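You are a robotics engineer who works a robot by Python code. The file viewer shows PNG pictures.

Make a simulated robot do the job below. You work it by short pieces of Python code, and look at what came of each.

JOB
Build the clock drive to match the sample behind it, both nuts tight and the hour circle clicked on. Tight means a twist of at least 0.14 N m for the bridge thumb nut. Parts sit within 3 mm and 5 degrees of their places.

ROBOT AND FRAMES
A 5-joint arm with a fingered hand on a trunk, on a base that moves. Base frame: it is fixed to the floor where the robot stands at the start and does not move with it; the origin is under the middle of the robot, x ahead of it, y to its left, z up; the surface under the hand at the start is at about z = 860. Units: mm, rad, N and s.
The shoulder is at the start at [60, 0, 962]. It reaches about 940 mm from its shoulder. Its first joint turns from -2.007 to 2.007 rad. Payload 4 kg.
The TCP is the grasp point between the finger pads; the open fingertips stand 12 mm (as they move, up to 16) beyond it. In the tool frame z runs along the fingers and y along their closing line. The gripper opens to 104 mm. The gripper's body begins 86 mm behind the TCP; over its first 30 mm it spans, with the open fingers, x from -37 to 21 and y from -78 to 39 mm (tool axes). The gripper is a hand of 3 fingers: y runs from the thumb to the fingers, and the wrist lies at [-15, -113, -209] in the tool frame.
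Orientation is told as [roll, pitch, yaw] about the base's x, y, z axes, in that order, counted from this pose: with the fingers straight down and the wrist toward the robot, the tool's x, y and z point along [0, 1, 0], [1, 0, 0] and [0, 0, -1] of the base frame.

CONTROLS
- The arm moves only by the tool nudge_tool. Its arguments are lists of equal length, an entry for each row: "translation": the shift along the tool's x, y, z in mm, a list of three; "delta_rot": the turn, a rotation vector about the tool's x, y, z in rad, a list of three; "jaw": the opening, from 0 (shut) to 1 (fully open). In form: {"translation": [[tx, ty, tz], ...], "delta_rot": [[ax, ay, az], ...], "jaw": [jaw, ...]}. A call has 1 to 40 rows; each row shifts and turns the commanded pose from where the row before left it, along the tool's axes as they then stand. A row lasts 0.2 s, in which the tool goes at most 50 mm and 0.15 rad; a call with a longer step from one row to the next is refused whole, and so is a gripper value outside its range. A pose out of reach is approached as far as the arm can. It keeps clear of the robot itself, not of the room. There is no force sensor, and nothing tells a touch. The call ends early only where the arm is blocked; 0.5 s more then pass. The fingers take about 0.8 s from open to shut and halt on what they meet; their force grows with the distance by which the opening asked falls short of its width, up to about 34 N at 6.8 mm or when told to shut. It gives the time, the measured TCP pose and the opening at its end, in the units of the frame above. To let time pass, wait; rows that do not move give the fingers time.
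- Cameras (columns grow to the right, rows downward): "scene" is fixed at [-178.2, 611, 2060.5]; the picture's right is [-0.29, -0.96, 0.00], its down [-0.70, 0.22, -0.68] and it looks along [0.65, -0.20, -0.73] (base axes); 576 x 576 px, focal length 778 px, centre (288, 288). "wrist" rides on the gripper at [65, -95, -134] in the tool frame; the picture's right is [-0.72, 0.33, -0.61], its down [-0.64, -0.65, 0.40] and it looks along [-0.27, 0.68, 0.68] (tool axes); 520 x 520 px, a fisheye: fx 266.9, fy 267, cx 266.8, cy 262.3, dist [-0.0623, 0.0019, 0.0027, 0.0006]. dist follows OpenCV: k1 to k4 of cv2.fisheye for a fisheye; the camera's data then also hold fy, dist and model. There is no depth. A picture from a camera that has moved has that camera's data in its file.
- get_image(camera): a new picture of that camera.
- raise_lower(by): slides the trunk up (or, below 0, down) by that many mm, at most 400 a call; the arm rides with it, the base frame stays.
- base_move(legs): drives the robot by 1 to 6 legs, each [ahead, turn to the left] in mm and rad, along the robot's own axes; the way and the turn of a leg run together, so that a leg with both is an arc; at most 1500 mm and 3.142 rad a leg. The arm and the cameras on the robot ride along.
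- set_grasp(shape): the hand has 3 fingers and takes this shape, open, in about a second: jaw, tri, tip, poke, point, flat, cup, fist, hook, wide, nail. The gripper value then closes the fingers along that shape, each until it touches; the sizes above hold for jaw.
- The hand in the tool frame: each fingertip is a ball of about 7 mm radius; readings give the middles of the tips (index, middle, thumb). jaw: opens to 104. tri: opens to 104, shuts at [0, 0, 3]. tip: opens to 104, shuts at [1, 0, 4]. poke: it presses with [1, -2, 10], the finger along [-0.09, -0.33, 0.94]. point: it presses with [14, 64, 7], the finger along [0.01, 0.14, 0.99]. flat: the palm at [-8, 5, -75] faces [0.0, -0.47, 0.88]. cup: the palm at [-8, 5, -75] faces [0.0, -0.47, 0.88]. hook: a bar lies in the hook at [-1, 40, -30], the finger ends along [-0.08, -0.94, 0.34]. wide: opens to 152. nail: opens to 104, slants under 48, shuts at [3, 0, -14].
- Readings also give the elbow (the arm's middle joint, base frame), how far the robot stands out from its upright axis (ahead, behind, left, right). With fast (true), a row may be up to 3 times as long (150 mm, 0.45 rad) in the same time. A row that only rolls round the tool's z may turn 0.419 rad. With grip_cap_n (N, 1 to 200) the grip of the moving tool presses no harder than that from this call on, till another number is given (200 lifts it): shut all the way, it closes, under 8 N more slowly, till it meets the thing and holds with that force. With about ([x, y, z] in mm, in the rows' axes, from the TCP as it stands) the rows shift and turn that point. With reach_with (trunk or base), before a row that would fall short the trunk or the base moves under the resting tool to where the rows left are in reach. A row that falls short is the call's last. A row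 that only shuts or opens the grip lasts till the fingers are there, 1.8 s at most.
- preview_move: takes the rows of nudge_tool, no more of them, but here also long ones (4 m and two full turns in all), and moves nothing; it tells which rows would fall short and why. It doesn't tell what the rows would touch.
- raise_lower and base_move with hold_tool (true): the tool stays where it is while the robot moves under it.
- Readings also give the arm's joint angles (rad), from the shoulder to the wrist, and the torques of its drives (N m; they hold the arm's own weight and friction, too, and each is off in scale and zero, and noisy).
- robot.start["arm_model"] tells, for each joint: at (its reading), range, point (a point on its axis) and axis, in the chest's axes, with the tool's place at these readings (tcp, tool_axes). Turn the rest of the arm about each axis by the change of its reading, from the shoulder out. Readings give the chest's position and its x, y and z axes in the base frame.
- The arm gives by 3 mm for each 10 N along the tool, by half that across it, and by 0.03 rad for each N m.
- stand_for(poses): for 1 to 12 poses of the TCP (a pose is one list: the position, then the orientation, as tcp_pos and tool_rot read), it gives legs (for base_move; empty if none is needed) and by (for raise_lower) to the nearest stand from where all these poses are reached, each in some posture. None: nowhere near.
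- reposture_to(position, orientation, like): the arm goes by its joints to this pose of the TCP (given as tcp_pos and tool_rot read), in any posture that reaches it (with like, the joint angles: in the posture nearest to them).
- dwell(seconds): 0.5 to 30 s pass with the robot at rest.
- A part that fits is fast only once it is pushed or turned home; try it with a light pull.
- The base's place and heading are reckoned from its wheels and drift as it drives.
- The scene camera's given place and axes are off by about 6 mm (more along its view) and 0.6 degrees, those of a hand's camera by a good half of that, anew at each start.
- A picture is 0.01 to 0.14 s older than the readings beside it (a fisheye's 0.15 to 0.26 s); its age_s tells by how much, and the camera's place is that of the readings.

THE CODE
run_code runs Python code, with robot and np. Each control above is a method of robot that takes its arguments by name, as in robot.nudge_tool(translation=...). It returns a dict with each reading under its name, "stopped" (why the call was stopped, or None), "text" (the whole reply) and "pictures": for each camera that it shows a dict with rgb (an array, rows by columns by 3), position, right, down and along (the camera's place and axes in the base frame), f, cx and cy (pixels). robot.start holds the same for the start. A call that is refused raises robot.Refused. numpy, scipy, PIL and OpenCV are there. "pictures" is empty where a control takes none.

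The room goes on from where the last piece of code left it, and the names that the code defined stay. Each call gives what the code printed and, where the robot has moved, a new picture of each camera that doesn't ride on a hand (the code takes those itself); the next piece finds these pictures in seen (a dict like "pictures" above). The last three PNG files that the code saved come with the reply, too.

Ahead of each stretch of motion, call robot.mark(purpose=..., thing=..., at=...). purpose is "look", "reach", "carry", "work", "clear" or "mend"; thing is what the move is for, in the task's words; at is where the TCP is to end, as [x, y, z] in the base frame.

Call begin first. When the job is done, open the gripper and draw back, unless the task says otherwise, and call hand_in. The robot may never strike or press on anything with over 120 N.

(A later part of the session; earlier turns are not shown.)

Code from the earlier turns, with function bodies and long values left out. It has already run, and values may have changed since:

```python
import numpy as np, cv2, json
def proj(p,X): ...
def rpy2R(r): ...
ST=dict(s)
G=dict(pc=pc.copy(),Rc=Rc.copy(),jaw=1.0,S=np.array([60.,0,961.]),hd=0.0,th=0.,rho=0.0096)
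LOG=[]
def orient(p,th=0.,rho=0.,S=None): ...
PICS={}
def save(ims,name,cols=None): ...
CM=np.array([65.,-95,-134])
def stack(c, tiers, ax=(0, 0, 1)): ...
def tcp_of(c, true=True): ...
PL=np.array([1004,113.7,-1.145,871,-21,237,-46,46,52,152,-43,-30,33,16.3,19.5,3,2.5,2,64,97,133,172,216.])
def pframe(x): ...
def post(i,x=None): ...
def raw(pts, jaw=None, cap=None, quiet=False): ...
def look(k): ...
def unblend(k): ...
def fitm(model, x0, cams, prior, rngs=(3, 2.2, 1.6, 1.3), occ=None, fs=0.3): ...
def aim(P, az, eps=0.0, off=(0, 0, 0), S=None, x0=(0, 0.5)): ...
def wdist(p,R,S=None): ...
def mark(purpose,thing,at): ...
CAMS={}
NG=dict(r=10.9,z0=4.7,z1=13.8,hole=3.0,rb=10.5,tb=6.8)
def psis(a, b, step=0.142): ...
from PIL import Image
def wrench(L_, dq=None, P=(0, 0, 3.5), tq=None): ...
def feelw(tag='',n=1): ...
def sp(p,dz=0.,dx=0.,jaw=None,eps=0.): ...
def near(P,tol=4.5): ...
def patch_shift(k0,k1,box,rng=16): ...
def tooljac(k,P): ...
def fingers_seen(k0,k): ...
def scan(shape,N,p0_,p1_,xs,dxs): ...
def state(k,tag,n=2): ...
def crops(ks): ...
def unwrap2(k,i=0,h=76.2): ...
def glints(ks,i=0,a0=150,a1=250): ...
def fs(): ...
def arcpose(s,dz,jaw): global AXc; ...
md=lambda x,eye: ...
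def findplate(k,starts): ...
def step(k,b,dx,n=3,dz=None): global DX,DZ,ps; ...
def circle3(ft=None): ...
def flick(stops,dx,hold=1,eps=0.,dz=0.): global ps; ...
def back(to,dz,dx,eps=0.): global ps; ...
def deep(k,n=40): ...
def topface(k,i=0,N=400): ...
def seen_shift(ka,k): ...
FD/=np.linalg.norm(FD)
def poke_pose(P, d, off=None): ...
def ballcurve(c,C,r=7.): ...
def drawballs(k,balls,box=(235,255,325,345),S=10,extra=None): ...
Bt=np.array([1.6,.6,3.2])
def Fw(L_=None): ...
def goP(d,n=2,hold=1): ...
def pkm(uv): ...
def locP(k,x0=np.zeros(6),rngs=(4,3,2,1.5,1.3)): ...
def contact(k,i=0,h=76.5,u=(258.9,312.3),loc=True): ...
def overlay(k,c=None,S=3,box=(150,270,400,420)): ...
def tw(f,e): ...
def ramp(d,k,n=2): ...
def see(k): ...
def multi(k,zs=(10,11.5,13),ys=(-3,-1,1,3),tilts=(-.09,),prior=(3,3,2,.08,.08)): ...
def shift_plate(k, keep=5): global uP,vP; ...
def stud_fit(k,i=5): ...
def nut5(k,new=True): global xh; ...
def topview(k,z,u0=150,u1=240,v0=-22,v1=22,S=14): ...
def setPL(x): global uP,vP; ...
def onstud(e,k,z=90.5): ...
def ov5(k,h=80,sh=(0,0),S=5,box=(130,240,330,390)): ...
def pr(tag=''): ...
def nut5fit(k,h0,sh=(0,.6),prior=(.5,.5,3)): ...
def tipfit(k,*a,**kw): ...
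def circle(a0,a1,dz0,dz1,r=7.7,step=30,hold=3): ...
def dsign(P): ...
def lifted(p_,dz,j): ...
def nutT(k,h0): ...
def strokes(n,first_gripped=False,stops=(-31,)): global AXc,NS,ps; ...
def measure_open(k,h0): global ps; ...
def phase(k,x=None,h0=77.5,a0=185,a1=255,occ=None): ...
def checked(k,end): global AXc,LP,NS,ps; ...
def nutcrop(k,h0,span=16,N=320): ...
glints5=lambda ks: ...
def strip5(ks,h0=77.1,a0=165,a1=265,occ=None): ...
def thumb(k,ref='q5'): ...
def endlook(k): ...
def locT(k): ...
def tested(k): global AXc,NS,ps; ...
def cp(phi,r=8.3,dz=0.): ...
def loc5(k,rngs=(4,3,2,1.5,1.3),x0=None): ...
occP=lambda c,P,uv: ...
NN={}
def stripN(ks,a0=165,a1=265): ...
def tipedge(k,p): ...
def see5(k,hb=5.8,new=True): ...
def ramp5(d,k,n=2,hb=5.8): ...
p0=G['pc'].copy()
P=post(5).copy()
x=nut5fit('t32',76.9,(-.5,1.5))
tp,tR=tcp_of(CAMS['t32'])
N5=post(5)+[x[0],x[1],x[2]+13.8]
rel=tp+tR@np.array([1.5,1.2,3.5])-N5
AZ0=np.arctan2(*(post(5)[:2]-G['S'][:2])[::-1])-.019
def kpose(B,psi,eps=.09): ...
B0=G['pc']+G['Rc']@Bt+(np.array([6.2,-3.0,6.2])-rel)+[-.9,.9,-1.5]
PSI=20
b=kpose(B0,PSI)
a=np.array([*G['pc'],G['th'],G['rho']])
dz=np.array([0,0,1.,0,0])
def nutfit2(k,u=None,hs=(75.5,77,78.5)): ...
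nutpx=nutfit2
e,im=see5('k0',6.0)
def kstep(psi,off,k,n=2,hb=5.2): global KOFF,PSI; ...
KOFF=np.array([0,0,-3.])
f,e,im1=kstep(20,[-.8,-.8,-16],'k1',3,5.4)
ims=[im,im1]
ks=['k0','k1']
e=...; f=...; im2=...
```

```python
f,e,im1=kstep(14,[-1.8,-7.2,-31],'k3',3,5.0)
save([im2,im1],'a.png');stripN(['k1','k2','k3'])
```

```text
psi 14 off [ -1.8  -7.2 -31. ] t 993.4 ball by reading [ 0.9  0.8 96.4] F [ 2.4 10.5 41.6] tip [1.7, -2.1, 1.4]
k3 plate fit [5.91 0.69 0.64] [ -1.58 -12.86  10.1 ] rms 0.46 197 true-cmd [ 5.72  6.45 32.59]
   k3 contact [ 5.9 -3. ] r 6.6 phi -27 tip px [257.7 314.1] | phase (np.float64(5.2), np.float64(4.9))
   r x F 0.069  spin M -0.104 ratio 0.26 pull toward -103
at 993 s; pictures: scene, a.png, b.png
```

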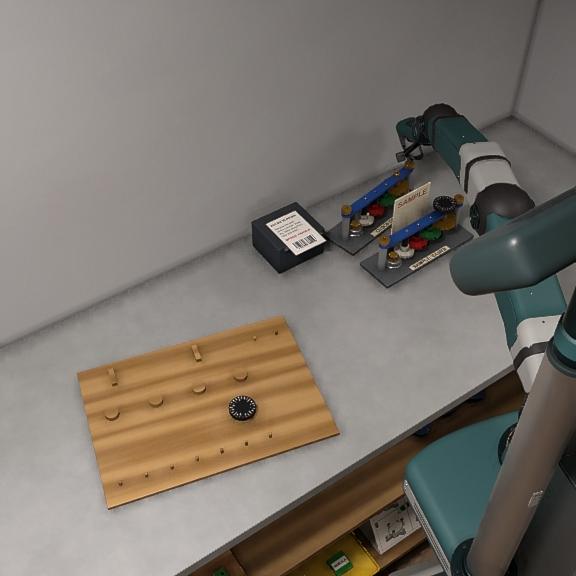

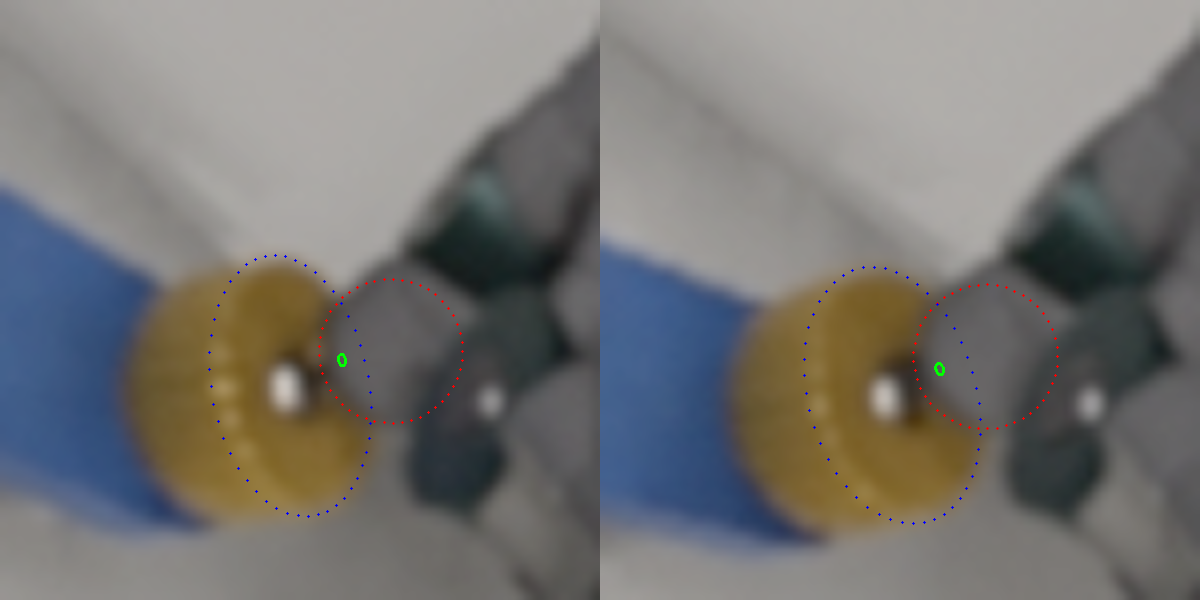

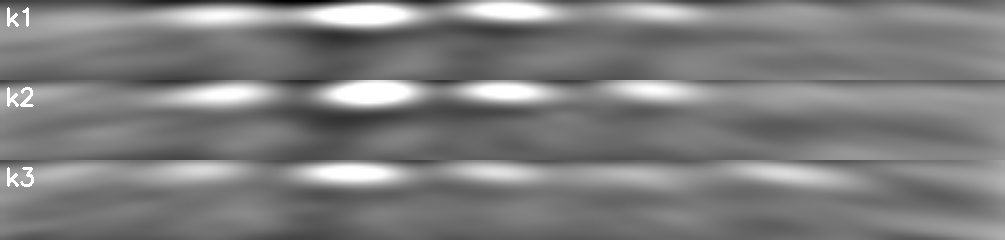

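```python
def spinM(L_,ball=None):
    R=rpy2R(L_['tool_rot']);b=np.array(L_['fingertips'][0]) if ball is None else ball;b=np.array([1.7,b[1],3.2]);P=b+R.T@[0,0,-5.5]
    f,m,fw,sd=wrench(L_,P=P);return np.array(L_['chest axes']).T@fw,m
for L_ in LOG:
    if L_['shape']=='poke' and L_['time_s']>692:
        f,m=spinM(L_)
        if f[2]>2: print('%.1f'%L_['time_s'],f.round(1),'M %.3f'%m,'M/N %.4f'%(m/f[2]),L_['fingertips'][0],'q6 %.3f'%L_['joint angles'][6],'tq6',L_['joint torques'][6])
```

```text
694.8 [ 0.6 -0.1  3.2] M 0.005 M/N 0.0015 [3.5, 0.4, 2.8] q6 0.105 tq6 -0.07
695.5 [-0.8 -1.6 13.1] M -0.038 M/N -0.0029 [1.6, -0.9, 3.6] q6 0.106 tq6 -0.17
696.4 [ 2.9  2.8 24.9] M 0.015 M/N 0.0006 [2.0, 1.6, 4.1] q6 0.108 tq6 -0.53
697.5 [ 7.6  3.  23.3] M -0.048 M/N -0.0021 [2.0, 2.6, 4.3] q6 0.108 tq6 -0.61
698.4 [11.9  3.4 24.1] M -0.053 M/N -0.0022 [2.0, 2.6, 4.3] q6 0.108 tq6 -0.69
699.1 [12.3  4.6 24.1] M -0.085 M/N -0.0035 [2.0, 2.6, 4.3] q6 0.108 tq6 -0.76
699.9 [13.1  3.3 33.7] M -0.052 M/N -0.0015 [1.5, 4.0, 3.7] q6 0.110 tq6 -0.84
701.0 [14.4  4.4 40.6] M -0.054 M/N -0.0013 [0.9, 4.9, 3.8] q6 0.110 tq6 -1.0
702.0 [16.5  4.2 46.6] M -0.019 M/N -0.0004 [0.9, 4.9, 3.8] q6 0.112 tq6 -1.09
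703.1 [18.9  3.7 48.6] M -0.071 M/N -0.0015 [0.9, 7.1, 5.3] q6 0.112 tq6 -1.15
706.1 [ 2.7 -0.9  5.5] M -0.008 M/N -0.0015 [2.3, 0.0, 2.8] q6 0.098 tq6 -0.12
707.2 [ 5.4 -2.1 21.7] M -0.025 M/N -0.0012 [1.7, -0.8, 1.6] q6 0.099 tq6 -0.31
708.3 [11.  -2.6 32.7] M -0.111 M/N -0.0034 [1.8, -0.9, 3.1] q6 0.105 tq6 -0.58
709.2 [12.1 -1.3 42.2] M -0.086 M/N -0.0020 [2.3, 1.5, 2.8] q6 0.106 tq6 -0.74
710.0 [14.4 -1.3 42.5] M -0.093 M/N -0.0022 [1.5, 3.4, 4.5] q6 0.106 tq6 -0.78
711.1 [15.3  0.2 46.2] M -0.067 M/N -0.0015 [1.6, 4.3, 4.6] q6 0.106 tq6 -0.87
712.2 [17.6  0.6 46.4] M -0.067 M/N -0.0014 [0.8, 4.7, 3.9] q6 0.106 tq6 -0.92
713.3 [25.2 -0.9 47.5] M -0.034 M/N -0.0007 [1.6, 4.9, 3.8] q6 0.108 tq6 -0.97
749.1 [2.8 0.3 8.5] M 0.057 M/N 0.0068 [2.0, 0.3, 3.3] q6 0.417 tq6 -0.27
752.8 [12.   4.7  7.9] M 0.033 M/N 0.0042 [2.9, -1.0, 2.4] q6 0.428 tq6 -0.65
973.3 [ 2.2 -0.5  4.2] M -0.022 M/N -0.0053 [1.9, 1.4, 3.4] q6 -0.246 tq6 -0.06
974.4 [ 5.4 -0.7 19.7] M -0.002 M/N -0.0001 [1.9, 1.4, 3.4] q6 -0.244 tq6 -0.16
975.3 [ 5.2  3.5 19.8] M -0.040 M/N -0.0020 [2.4, -1.9, 3.2] q6 -0.248 tq6 -0.36
976.9 [ 5.   4.2 30.4] M -0.033 M/N -0.0011 [1.7, -1.4, 2.3] q6 -0.241 tq6 -0.44
977.9 [ 5.3  6.6 37.2] M -0.018 M/N -0.0005 [1.5, -0.2, 2.7] q6 -0.241 tq6 -0.57
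979.1 [ 5.3  2.9 36.7] M 0.009 M/N 0.0003 [1.8, 2.0, 4.2] q6 -0.241 tq6 -0.4
980.4 [ 9.1 -0.5 38.3] M 0.015 M/N 0.0004 [2.5, 2.9, 3.5] q6 -0.241 tq6 -0.32
981.3 [15.1 -3.4 38.6] M -0.007 M/N -0.0002 [2.5, 2.9, 3.5] q6 -0.239 tq6 -0.3
982.4 [14.1 -3.9 40.4] M -0.057 M/N -0.0014 [0.4, 4.0, 3.7] q6 -0.239 tq6 -0.32
983.6 [-12.4   4.7   5.2] M 0.191 M/N 0.0365 [4.7, -13.2, -3.0] q6 -0.246 tq6 0.01
989.2 [0.7 1.  5.9] M -0.008 M/N -0.0014 [2.2, 0.4, 3.2] q6 -0.412 tq6 -0.07
990.6 [ 1.9  0.7 24.5] M -0.046 M/N -0.0019 [1.4, 0.2, 3.3] q6 -0.410 tq6 -0.1
991.9 [ 3.6 -0.5 39.3] M -0.135 M/N -0.0034 [1.7, -2.1, 1.4] q6 -0.412 tq6 -0.1
993.4 [ 3.  10.4 41.6] M -0.035 M/N -0.0008 [1.7, -2.1, 1.4] q6 -0.291 tq6 -0.68
at 993 s; pictures: none, as the robot has not moved
```

```python
def kstep(psi,off,k,n=2,hb=5.0):
    global PSI,KOFF
    off=np.array(off,float);rows=[kpose(B0+KOFF+(off-KOFF)*(i+1)/n,PSI+(psi-PSI)*(i+1)/n) for i in range(n)]
    raw([list(r) for r in rows+[rows[-1]]*2],quiet=True);PSI=psi;KOFF=off;f,m=spinM(ST);print('psi %g off %s'%(psi,off),'t',ST['time_s'],'F',f.round(1),'tip',ST['fingertips'][0])
    e,im=see5(k,hb);print('   r x F %.3f  spin M %.3f ratio %.2f pull toward %.0f'%(tw(f,e),m,np.hypot(*f[:2])/f[2],np.degrees(np.arctan2(-f[1],-f[0]))));return f,e,im
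f,e,im2=kstep(9,[-2.2,-10,-33],'k4',3)
save([im1,im2],'a.png');stripN(['k2','k3','k4'])
```

```text
psi 9 off [ -2.2 -10.  -33. ] t 994.9 F [-0.3 12.6 44.5] tip [1.7, -0.4, 2.4]
k4 plate fit [ 7.68  2.76 -3.24] [ -4.69 -27.61  16.01] rms 0.50 210 true-cmd [ 5.55  8.95 33.11]
   k4 contact [ 5.4 -3.4] r 6.4 phi -32 tip px [258.2 313.1] | phase (np.float64(14.7), np.float64(4.7))
   r x F 0.068  spin M 0.011 ratio 0.28 pull toward -89
at 995 s; pictures: scene, a.png, b.png
```

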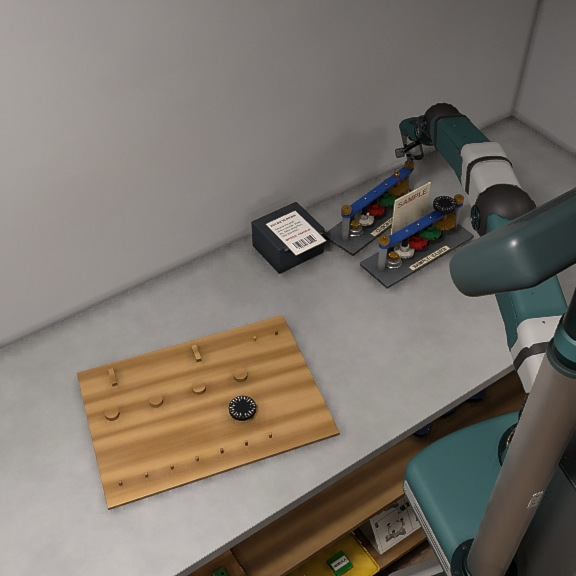

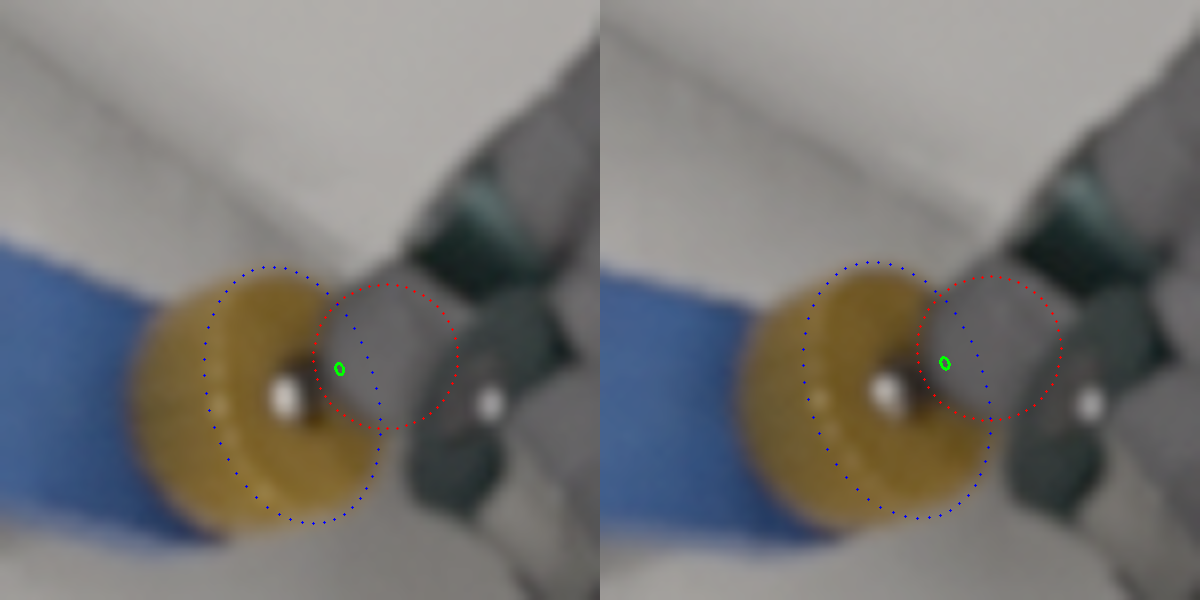

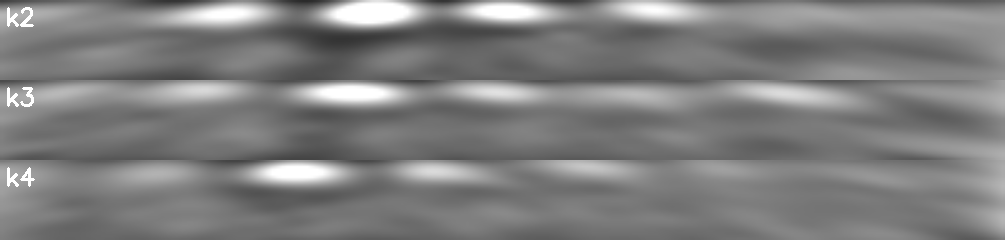

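```python
f,e,im1=kstep(3.5,[-6,-11.8,-35],'k5',3)
save([im2,im1],'a.png');stripN(['k3','k4','k5'],150,250)
```

```text
psi 3.5 off [ -6.  -11.8 -35. ] t 996.4 F [ 1.8 13.6 47.9] tip [2.6, 0.7, 2.8]
k5 plate fit [ 6.05 -1.08  1.75] [-0.33 -4.23  7.43] rms 0.56 225 true-cmd [ 6.18  9.74 37.6 ]
   k5 contact [ 4.8 -4.2] r 6.4 phi -41 tip px [258.8 311.7] | phase (np.float64(11.1), np.float64(4.4))
   r x F 0.073  spin M 0.027 ratio 0.29 pull toward -97
at 996 s; pictures: scene, a.png, b.png
```

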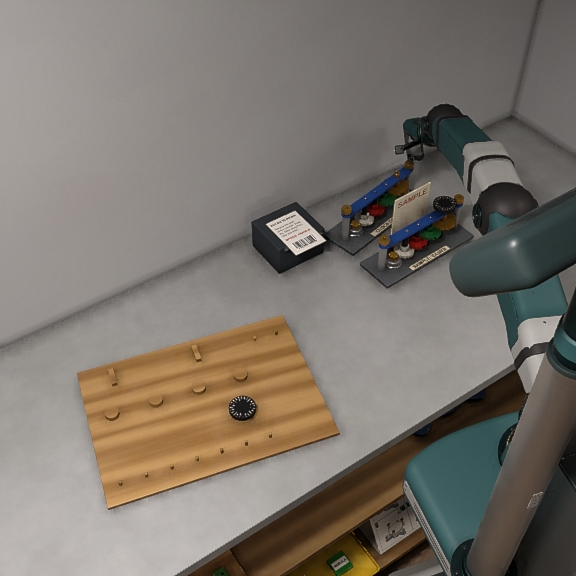

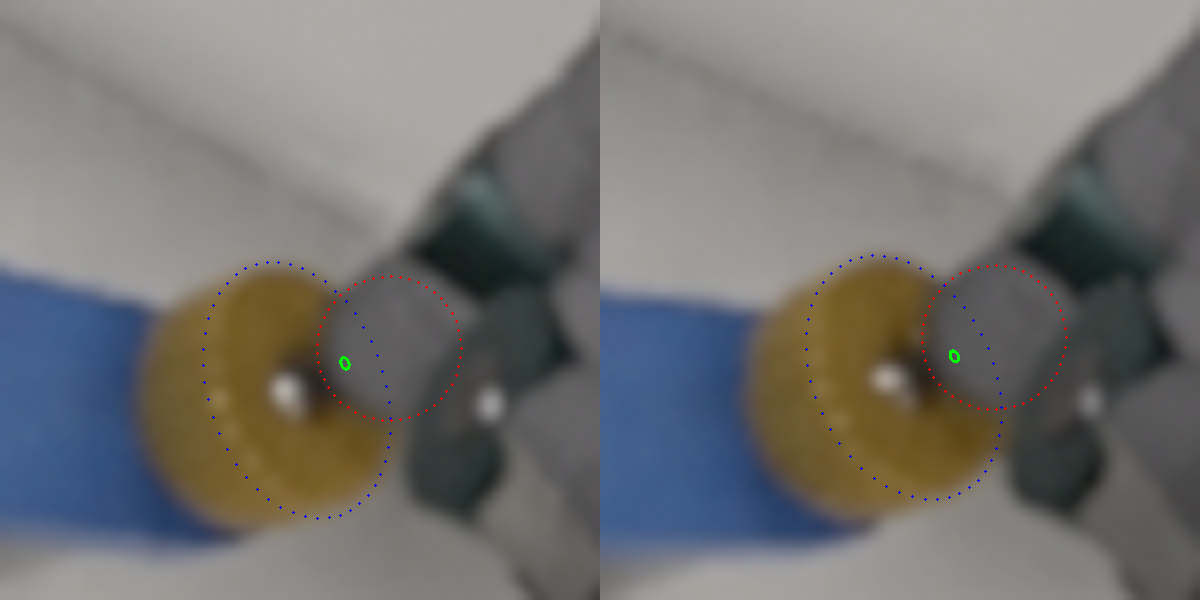

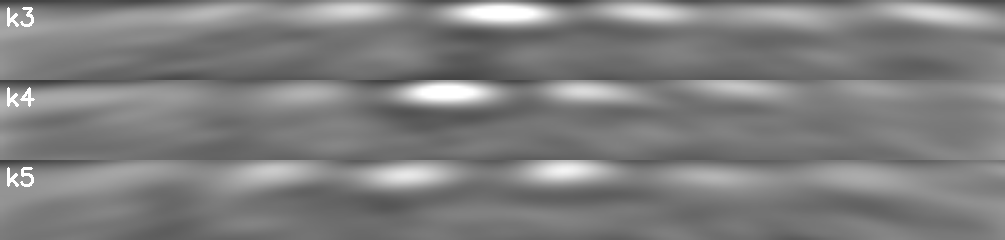

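```python
f,e,im2=kstep(-2,[-11.5,-12.5,-36],'k6',3)
save([im1,im2],'a.png');stripN(['k4','k5','k6'],150,250)
```

```text
psi -2 off [-11.5 -12.5 -36. ] t 997.5 F [ 3.9 15.5 48. ] tip [2.3, 4.2, 4.1]
k6 plate fit [6.04 0.45 0.5 ] [ -0.51 -13.48   6.7 ] rms 0.54 227 true-cmd [ 7.82 11.37 39.44]
   k6 contact [ 3.7 -4.2] r 5.7 phi -49 tip px [260.  308.9] | phase (np.float64(8.3), np.float64(4.8))
   r x F 0.075  spin M 0.043 ratio 0.33 pull toward -104
at 998 s; pictures: scene, a.png, b.png
```

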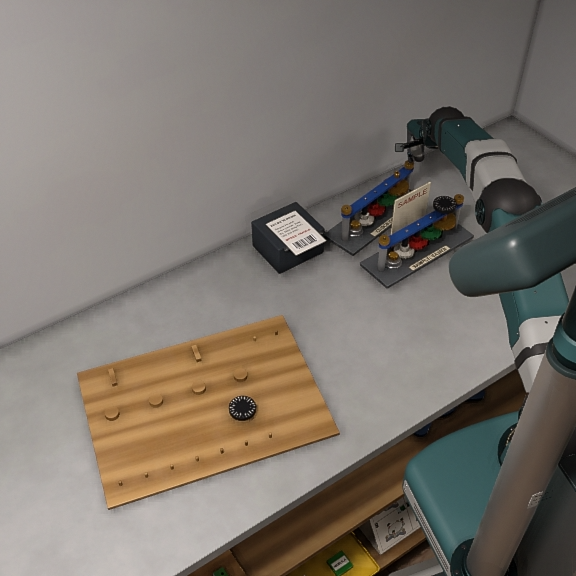

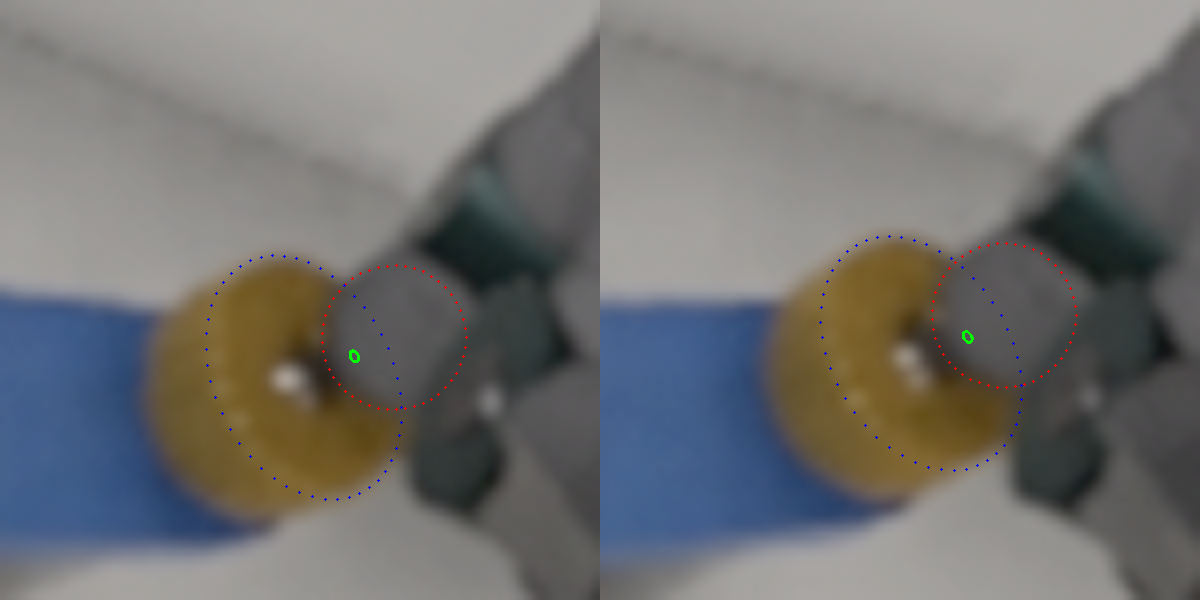

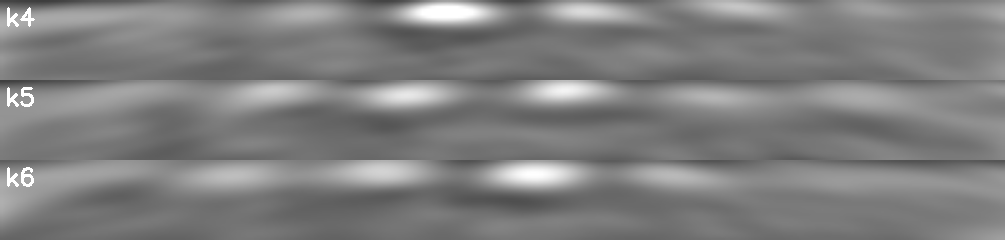

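```python
f,e,im1=kstep(-7.5,[-15.8,-10.3,-36.5],'k7',3)
save([im2,im1],'a.png');stripN(['k5','k6','k7'],150,250)
```

```text
psi -7.5 off [-15.8 -10.3 -36.5] t 999.0 F [11.4 13.9 46.7] tip [0.9, 6.4, 5.5]
k7 plate fit [5.09 0.88 0.53] [ -2.28 -12.84   2.65] rms 0.53 224 true-cmd [ 8.94 10.52 40.11]
   k7 contact [ 2.9 -4.5] r 5.3 phi -57 tip px [261.6 306.5] | phase (np.float64(6.8), np.float64(5.1))
   r x F 0.091  spin M 0.122 ratio 0.39 pull toward -129
at 999 s; pictures: scene, a.png, b.png
```

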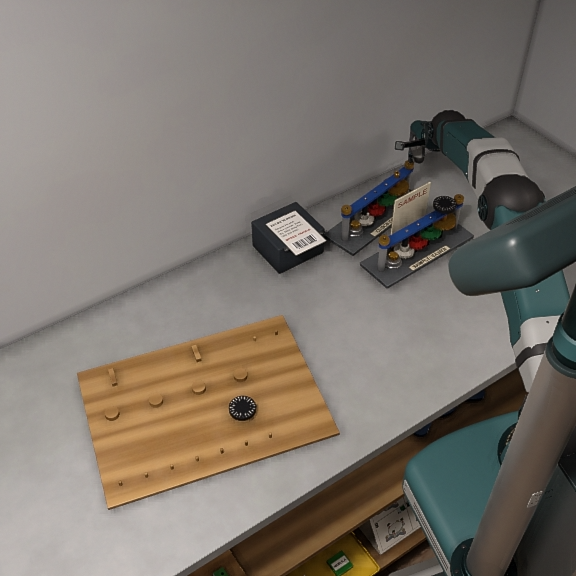

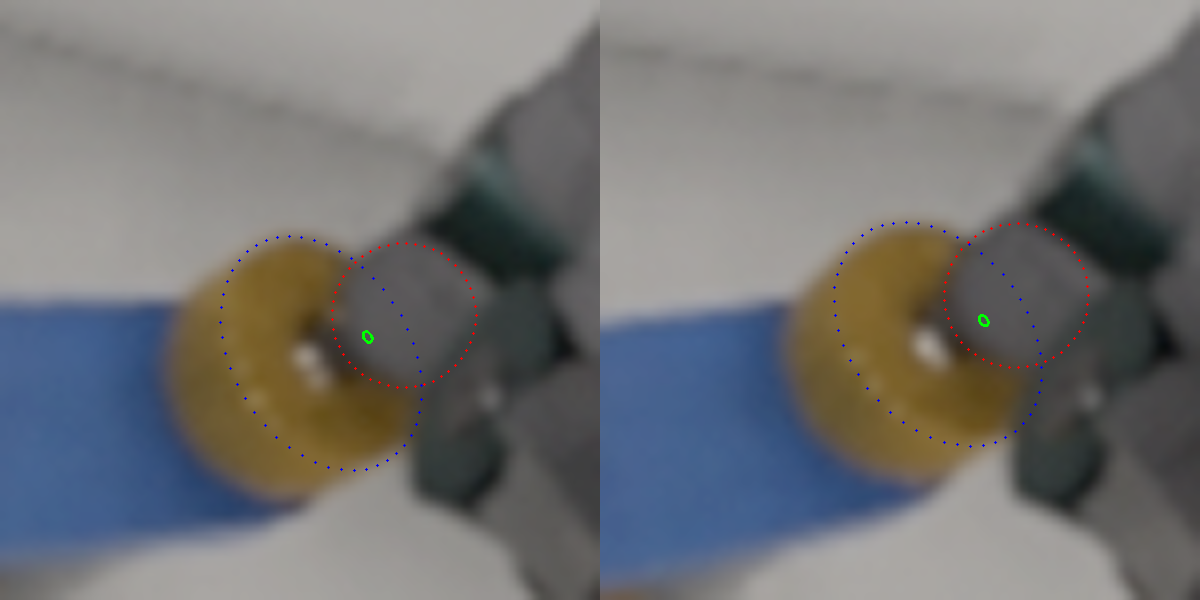

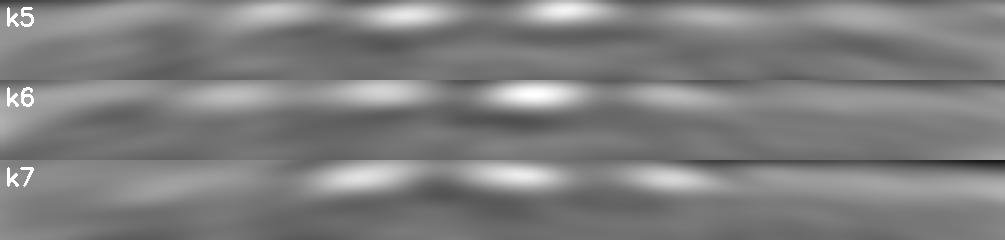

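```python
a=np.array([*G['pc'],G['th'],G['rho']]);up=kpose(B0+[-4.5,-1.5,1.5],PSI)
rows=[a+(up-a)*s for s in (.15,.4,.65,.87,1)]
B0=B0+[-2.9,-2.7,0]       # contact was (7,-3.1) under load; now aim for (4.1,-5.8)
P_=psis(PSI,22,.14);s=np.linspace(0,1,len(P_)+1)[1:];d0=np.array([-1.6,1.2,1.5])
rows+=[kpose(B0+d0*(1-x)+[0,0,4.5*np.sin(np.pi*min(1,x*1.05))+1.5*x],p_) for p_,x in zip(P_,s)]
rows+=[kpose(B0+[0,0,z],22) for z in (0,-2,-3,-3,-3,-3)]
raw([list(r) for r in rows],quiet=True);PSI=22;KOFF=np.array([0,0,-3.]);print(spinM(ST))
e,im=see5('k8',6.0);save([im],'a.png');stripN(['k0','k2','k7','k8'],150,250)
```

```text
(array([ 0.61, -0.86,  6.9 ]), np.float64(-0.05839129821025155))
k8 plate fit [ 7.56 -0.7   0.43] [ -1.8  -12.31  14.32] rms 0.45 211 true-cmd [3.02 0.05 6.15]
   k8 contact [ 4.6 -5.2] r 6.9 phi -48 tip px [258.7 311.6] | phase (np.float64(6.0), np.float64(9.5))
at 1003 s; pictures: scene, a.png, b.png
```

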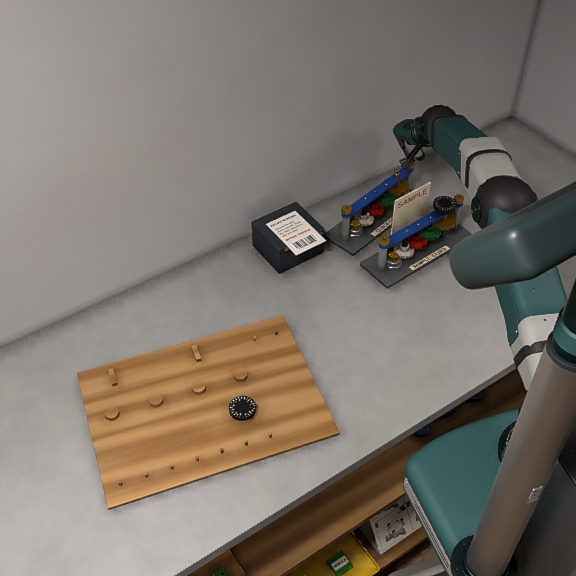

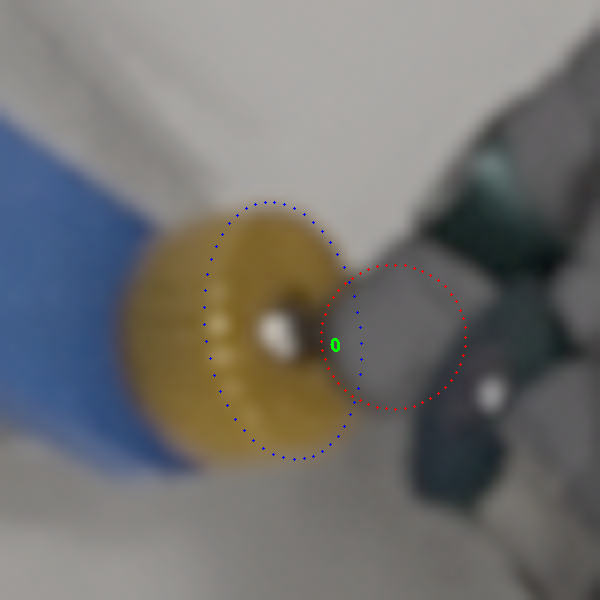

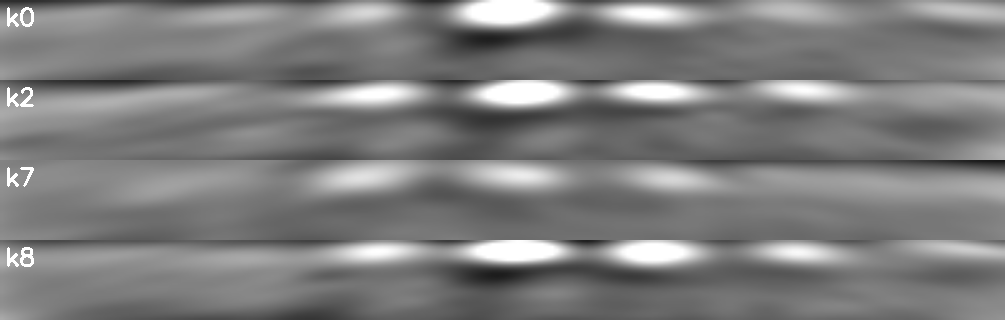

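```python
f,e,im1=kstep(22,[-1.4,-2.0,-30],'k9',5);ims=[im1];ks=['k8','k9']
if 5<np.hypot(*e[:2])<8.2 and np.hypot(*f[:2])<7:
    f,e,im2=kstep(16,[-4.8,-6.2,-32.5],'k10',3);ims.append(im2);ks.append('k10')
    if 5<np.hypot(*e[:2])<8.2 and np.hypot(*f[:2])/f[2]<.33:
        f,e,im3=kstep(10.5,[-8,-8,-34],'k11',3);ims.append(im3);ks.append('k11')
save(ims,'a.png');stripN(ks,150,250)
```

```text
psi 22 off [ -1.4  -2.  -30. ] t 1004.4 F [ 3.3  0.7 44. ] tip [2.3, -0.8, 2.3]
k9 plate fit [ 6.66  0.11 -1.15] [ -0.46 -11.66  15.96] rms 0.47 217 true-cmd [ 5.51  2.11 32.45]
   k9 contact [ 7.5 -7.3] r 10.5 phi -44 tip px [260.3 312.5] | phase (np.float64(6.7), np.float64(8.2))
   r x F 0.029  spin M -0.101 ratio 0.08 pull toward -167
at 1004 s; pictures: scene, a.png, b.png
```

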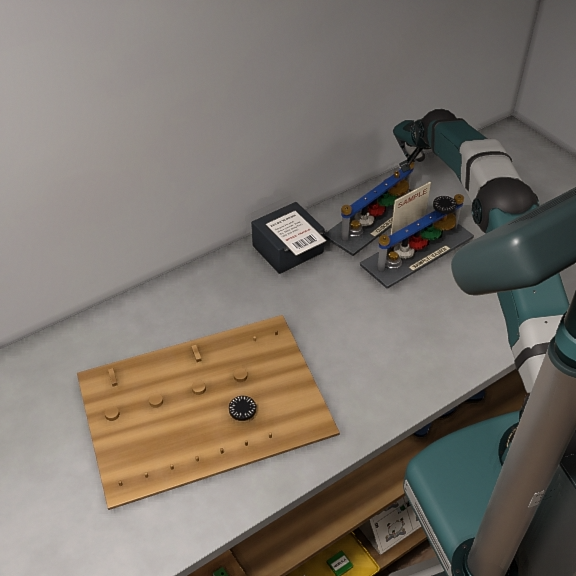

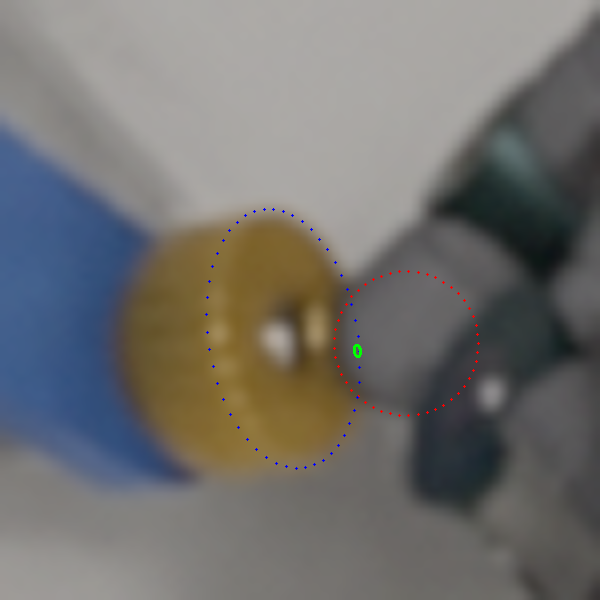

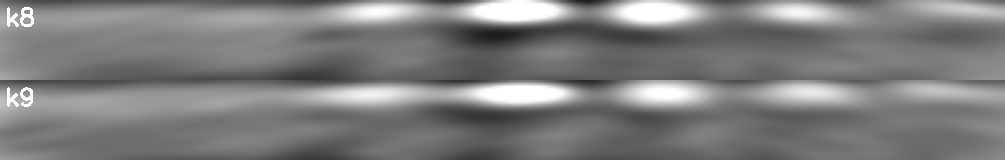

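```python
import inspect
ims=[]
for k in ['k0','k1','k2','k7','k8','k9']:
    if k in PICS:
        x0,y0=200,230;S=4
        im=cv2.resize((255*(PICS[k]['rgb'][y0:y0+125,x0:x0+110]/255.)**.6).astype(np.uint8),None,fx=S,fy=S,interpolation=cv2.INTER_CUBIC)
        cv2.putText(im,k,(5,25),0,.8,(255,0,0),2);ims.append(im)
Image.fromarray(np.vstack([np.hstack(ims[:3]),np.hstack(ims[3:6])])).save('a.png')
print(ST['fingertips'],ST['tcp_pos'],ST['tool_rot']);print(spinM(ST))
print([k for k in PICS if k.startswith('k')])
```

```text
[[2.3, -0.8, 2.3], [-8.9, -2.5, -46.6], [5.8, -3.4, -40.9]] [1093.15, -74.74, 974.2] [-0.3390000000000001, -0.13200000000000012, 0.2084183258068871]
(array([ 3.26,  0.72, 43.97]), np.float64(-0.10118090617112352))
['k1', 'k2', 'k3', 'k4', 'k5', 'k6', 'k7', 'k0', 'k8', 'k9']
at 1004 s; pictures: a.png
```

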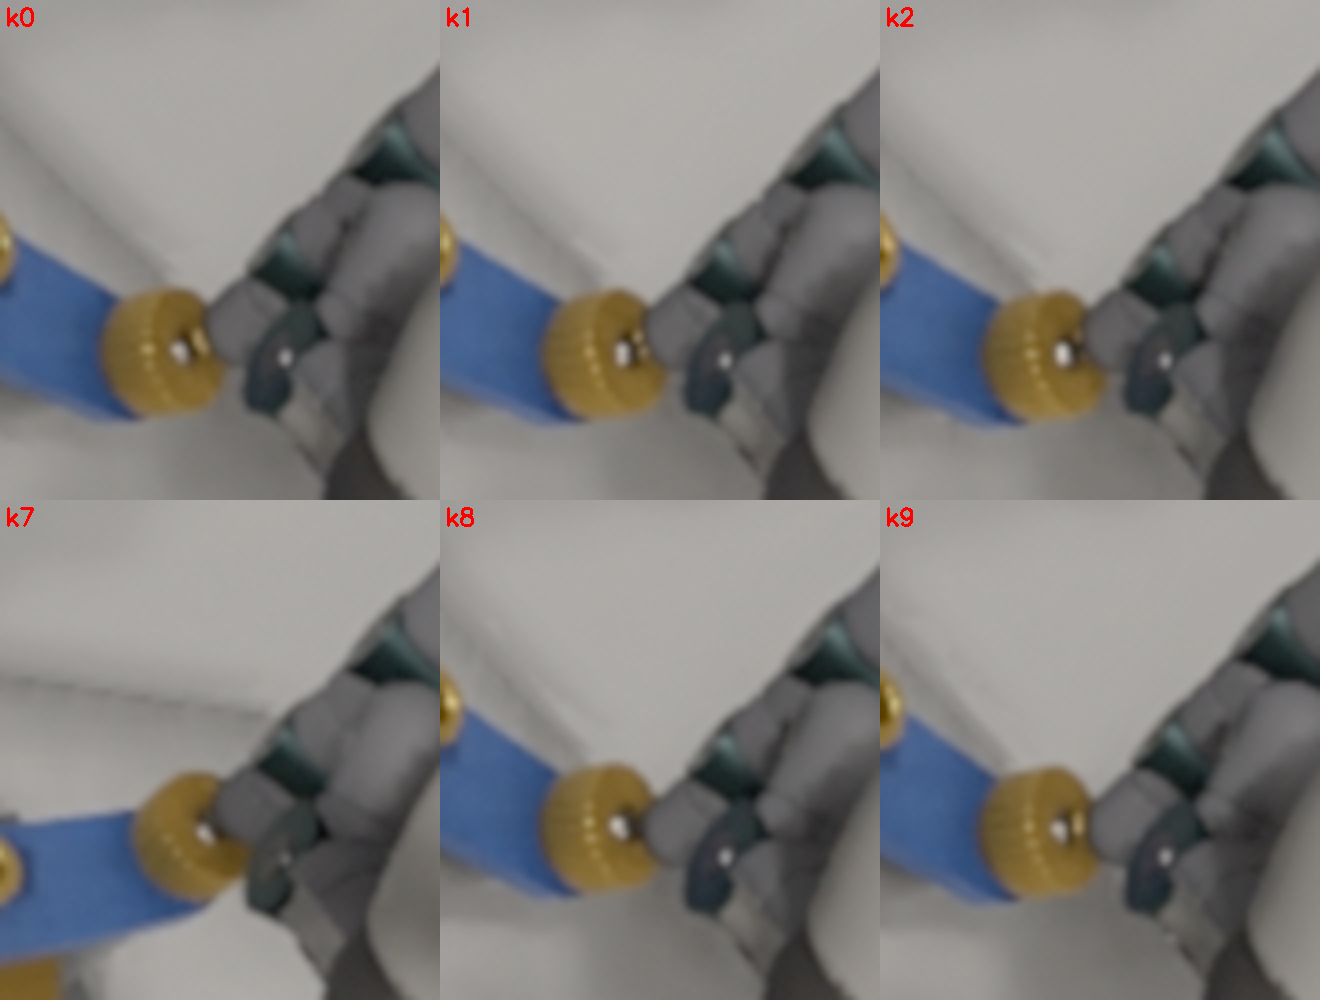

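```python
mark('mend','bridge thumb nut (re-seat the fingertip)',kpose(B0+[0,0,1.5],21)[:3])
f,e,im=kstep(22,(-.3,-.2,1.8),'m0',n=4,hb=7.5)
Image.fromarray(im).save('a.png')
```

```text
psi 22 off [-0.3 -0.2  1.8] t 1006.1 F [-0.4 -0.   0.5] tip [1.3, -1.6, 2.3]
m0 plate fit [ 6.53 -0.44 -0.24] [ -1.24 -13.8   11.45] rms 0.49 216 true-cmd [ 3.24 -1.26  2.42]
   m0 contact [ 2.  -6.9] r 7.2 phi -74 tip px [258.3 314.2] | phase (np.float64(7.2), np.float64(8.2))
   r x F -0.003  spin M -0.030 ratio 0.83 pull toward 0
at 1006 s; pictures: scene, a.png
```

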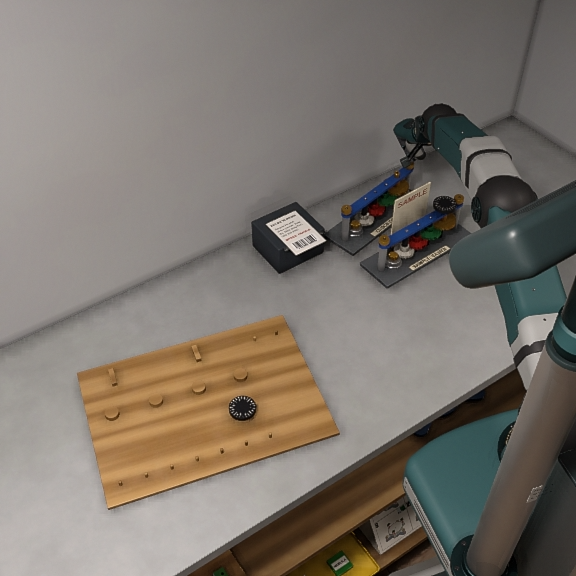

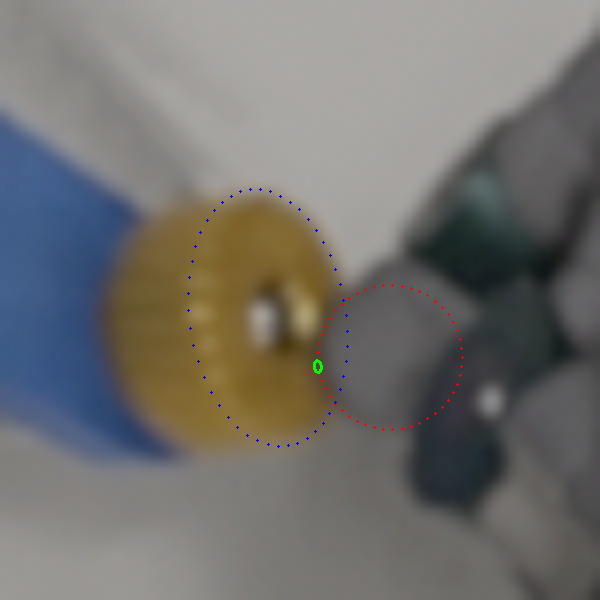

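```python
print(PICS['k0'].keys())
for k in ['k0','k1','k2','k3','k4','k5','k6','k7','k8','k9','m0']:
    p=PICS[k];print(k,(p['pc']+p['Rc']@Bt-B0).round(2) if 'Rc' in p else p['pc'], 'nut px',np.round(nutpx(k),1),'tip',tipedge(k,(261,309.5)).round(1))
ims=[]
for k in ['k0','k1','k2','m0','k8','k9']:
    x0,y0=220,280;S=7
    im=cv2.resize((255*(PICS[k]['rgb'][y0:y0+60,x0:x0+60]/255.)**.55).astype(np.uint8),None,fx=S,fy=S,interpolation=cv2.INTER_CUBIC)
    cv2.putText(im,k,(5,25),0,.8,(255,0,0),2);ims.append(im)
Image.fromarray(np.vstack([np.hstack(ims[:3]),np.hstack(ims[3:6])])).save('a.png')
```

```text
dict_keys(['position', 'right', 'down', 'along', 'f', 'cx', 'cy', 'fy', 'dist', 'model', 'age_s', 'rgb', 'f32', 'st', 'pc', 'Rc', 'raw'])
k0 [ 2.9  2.7 -3. ] nut px [245.4 316.9] tip [259.4 311.4]
k1 [  2.1   1.9 -16. ] nut px [246.2 317.4] tip [258.8 312.6]
k2 [  1.7   0.5 -29. ] nut px [246.3 317.7] tip [258.4 313.4]
k3 [  1.1  -4.5 -31. ] nut px [246.5 318.9] tip [257.7 314.1]
k4 [  0.7  -7.3 -33. ] nut px [247.1 318.2] tip [258.2 313.1]
k5 [ -3.1  -9.1 -35. ] nut px [247.9 316.5] tip [258.8 311.7]
k6 [ -8.6  -9.8 -36. ] nut px [250.  313.5] tip [260.  308.9]
k7 [-12.9  -7.6 -36.5] nut px [252.1 311. ] tip [261.6 306.5]
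k8 [-0.  0. -3.] nut px [245.3 310.8] tip [258.7 311.6]
k9 [ -1.4  -2.  -30. ] nut px [245.4 311.8] tip [260.3 312.5]
m0 [-0.3 -0.2  1.8] nut px [243.4 309.2] tip [258.3 314.2]
at 1006 s; pictures: a.png
```

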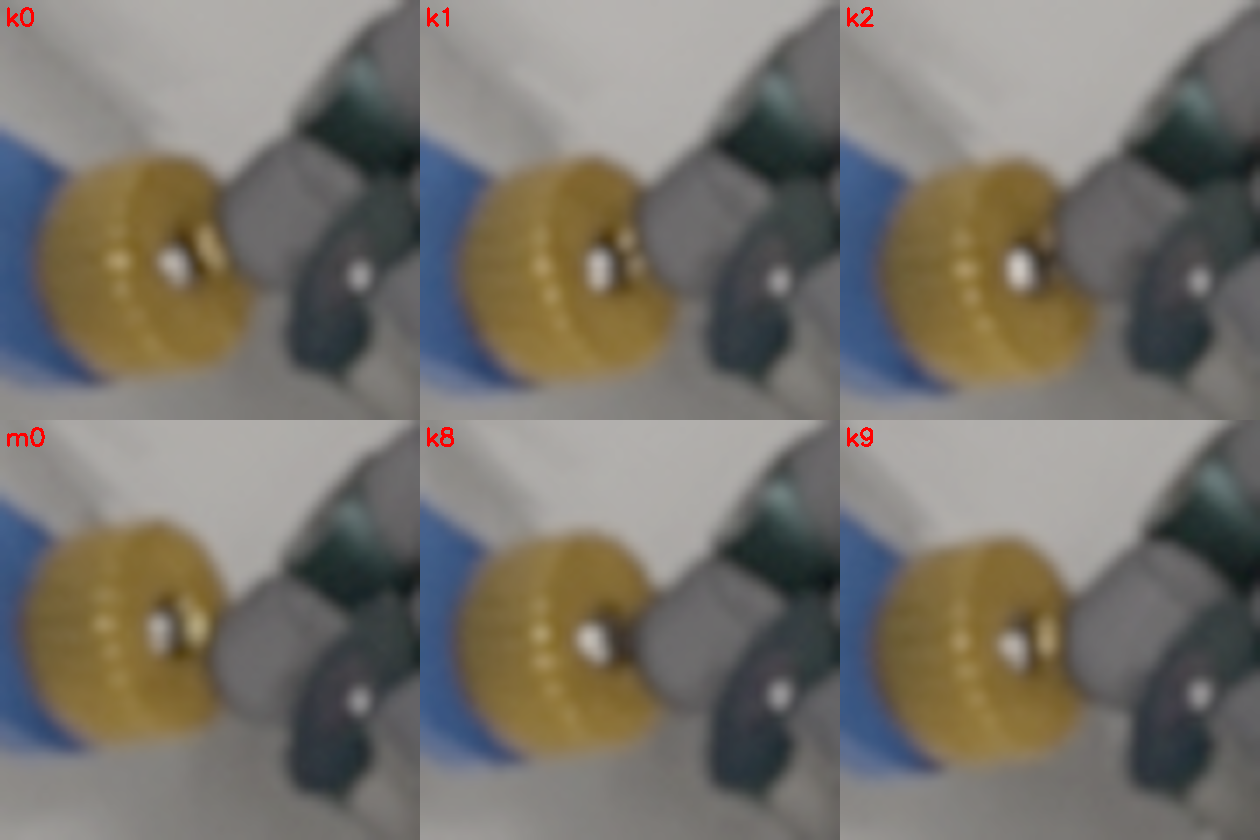

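```python
Bold=B0.copy();KOFF=KOFF-np.array([2.6,2.7,0]);B0=B0+np.array([2.6,2.7,0])
mark('work','bridge thumb nut (tighten)',kpose(B0+[-15.8,-10.3,-36.5],-7.5)[:3])
raw([list(kpose(B0+[-.4,-.4,1.5],20.3))],quiet=True);KOFF=np.array([-.4,-.4,1.5]);PSI=20.3
f,e,im0=kstep(20,(0,0,-3),'m1',n=1,hb=5.8)
Image.fromarray(im0).save('a.png');print(nutpx('m1'))
```

```text
psi 20 off [ 0.  0. -3.] t 1008.3 F [-0.3 -0.2  6.4] tip [2.7, -1.2, 2.8]
m1 plate fit [ 7.42 -0.07 -0.86] [ -0.76 -14.    15.08] rms 0.46 209 true-cmd [ 3.33 -0.89  4.87]
   m1 contact [ 5.6 -3.7] r 6.7 phi -33 tip px [258.5 313. ] | phase (np.float64(6.1), np.float64(8.1))
   r x F -0.002  spin M -0.027 ratio 0.05 pull toward 33
[245.55 315.38]
at 1008 s; pictures: scene, a.png
```

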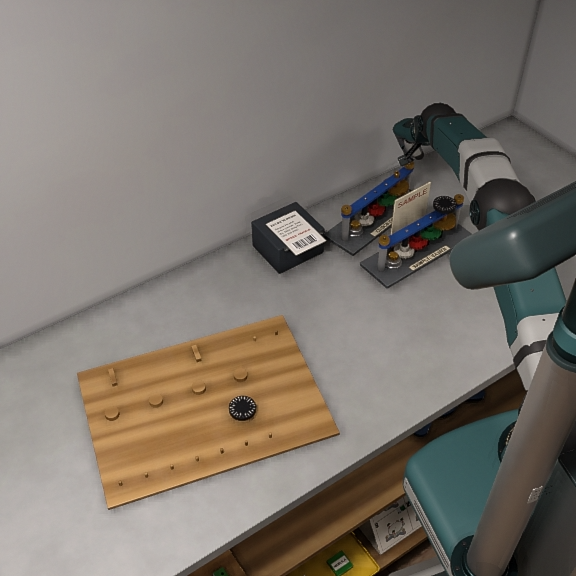

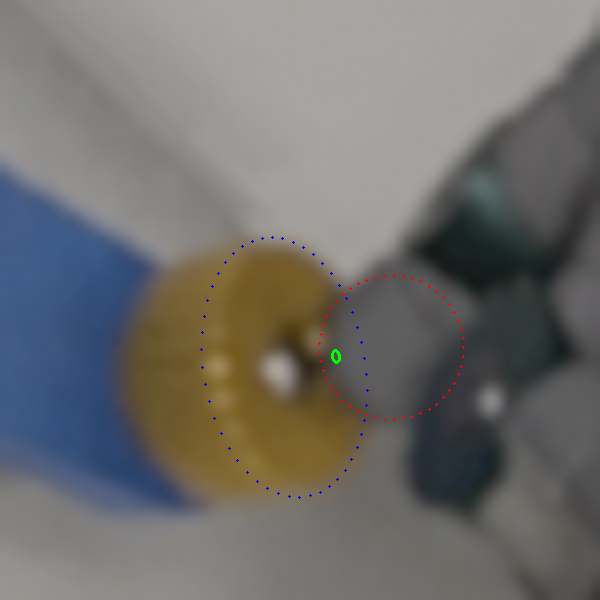

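```python
f,e,im1=kstep(20,(-.8,-.8,-16),'m2',n=2,hb=5.3)
Image.fromarray(np.hstack([im0,im1])).save('a.png');print(nutpx('m2'))
```

```text
psi 20 off [ -0.8  -0.8 -16. ] t 1009.2 F [ 0.1 -0.8 26.4] tip [1.9, 0.7, 2.3]
m2 plate fit [ 7.96 -0.05 -0.01] [  0.35 -14.53  17.23] rms 0.44 210 true-cmd [ 4.03  0.26 18.24]
   m2 contact [ 7.5 -4.1] r 8.6 phi -29 tip px [258.9 312.1] | phase (np.float64(5.1), np.float64(10.2))
   r x F -0.006  spin M -0.063 ratio 0.03 pull toward 97
[245.36 315.76]
at 1009 s; pictures: scene, a.png
```

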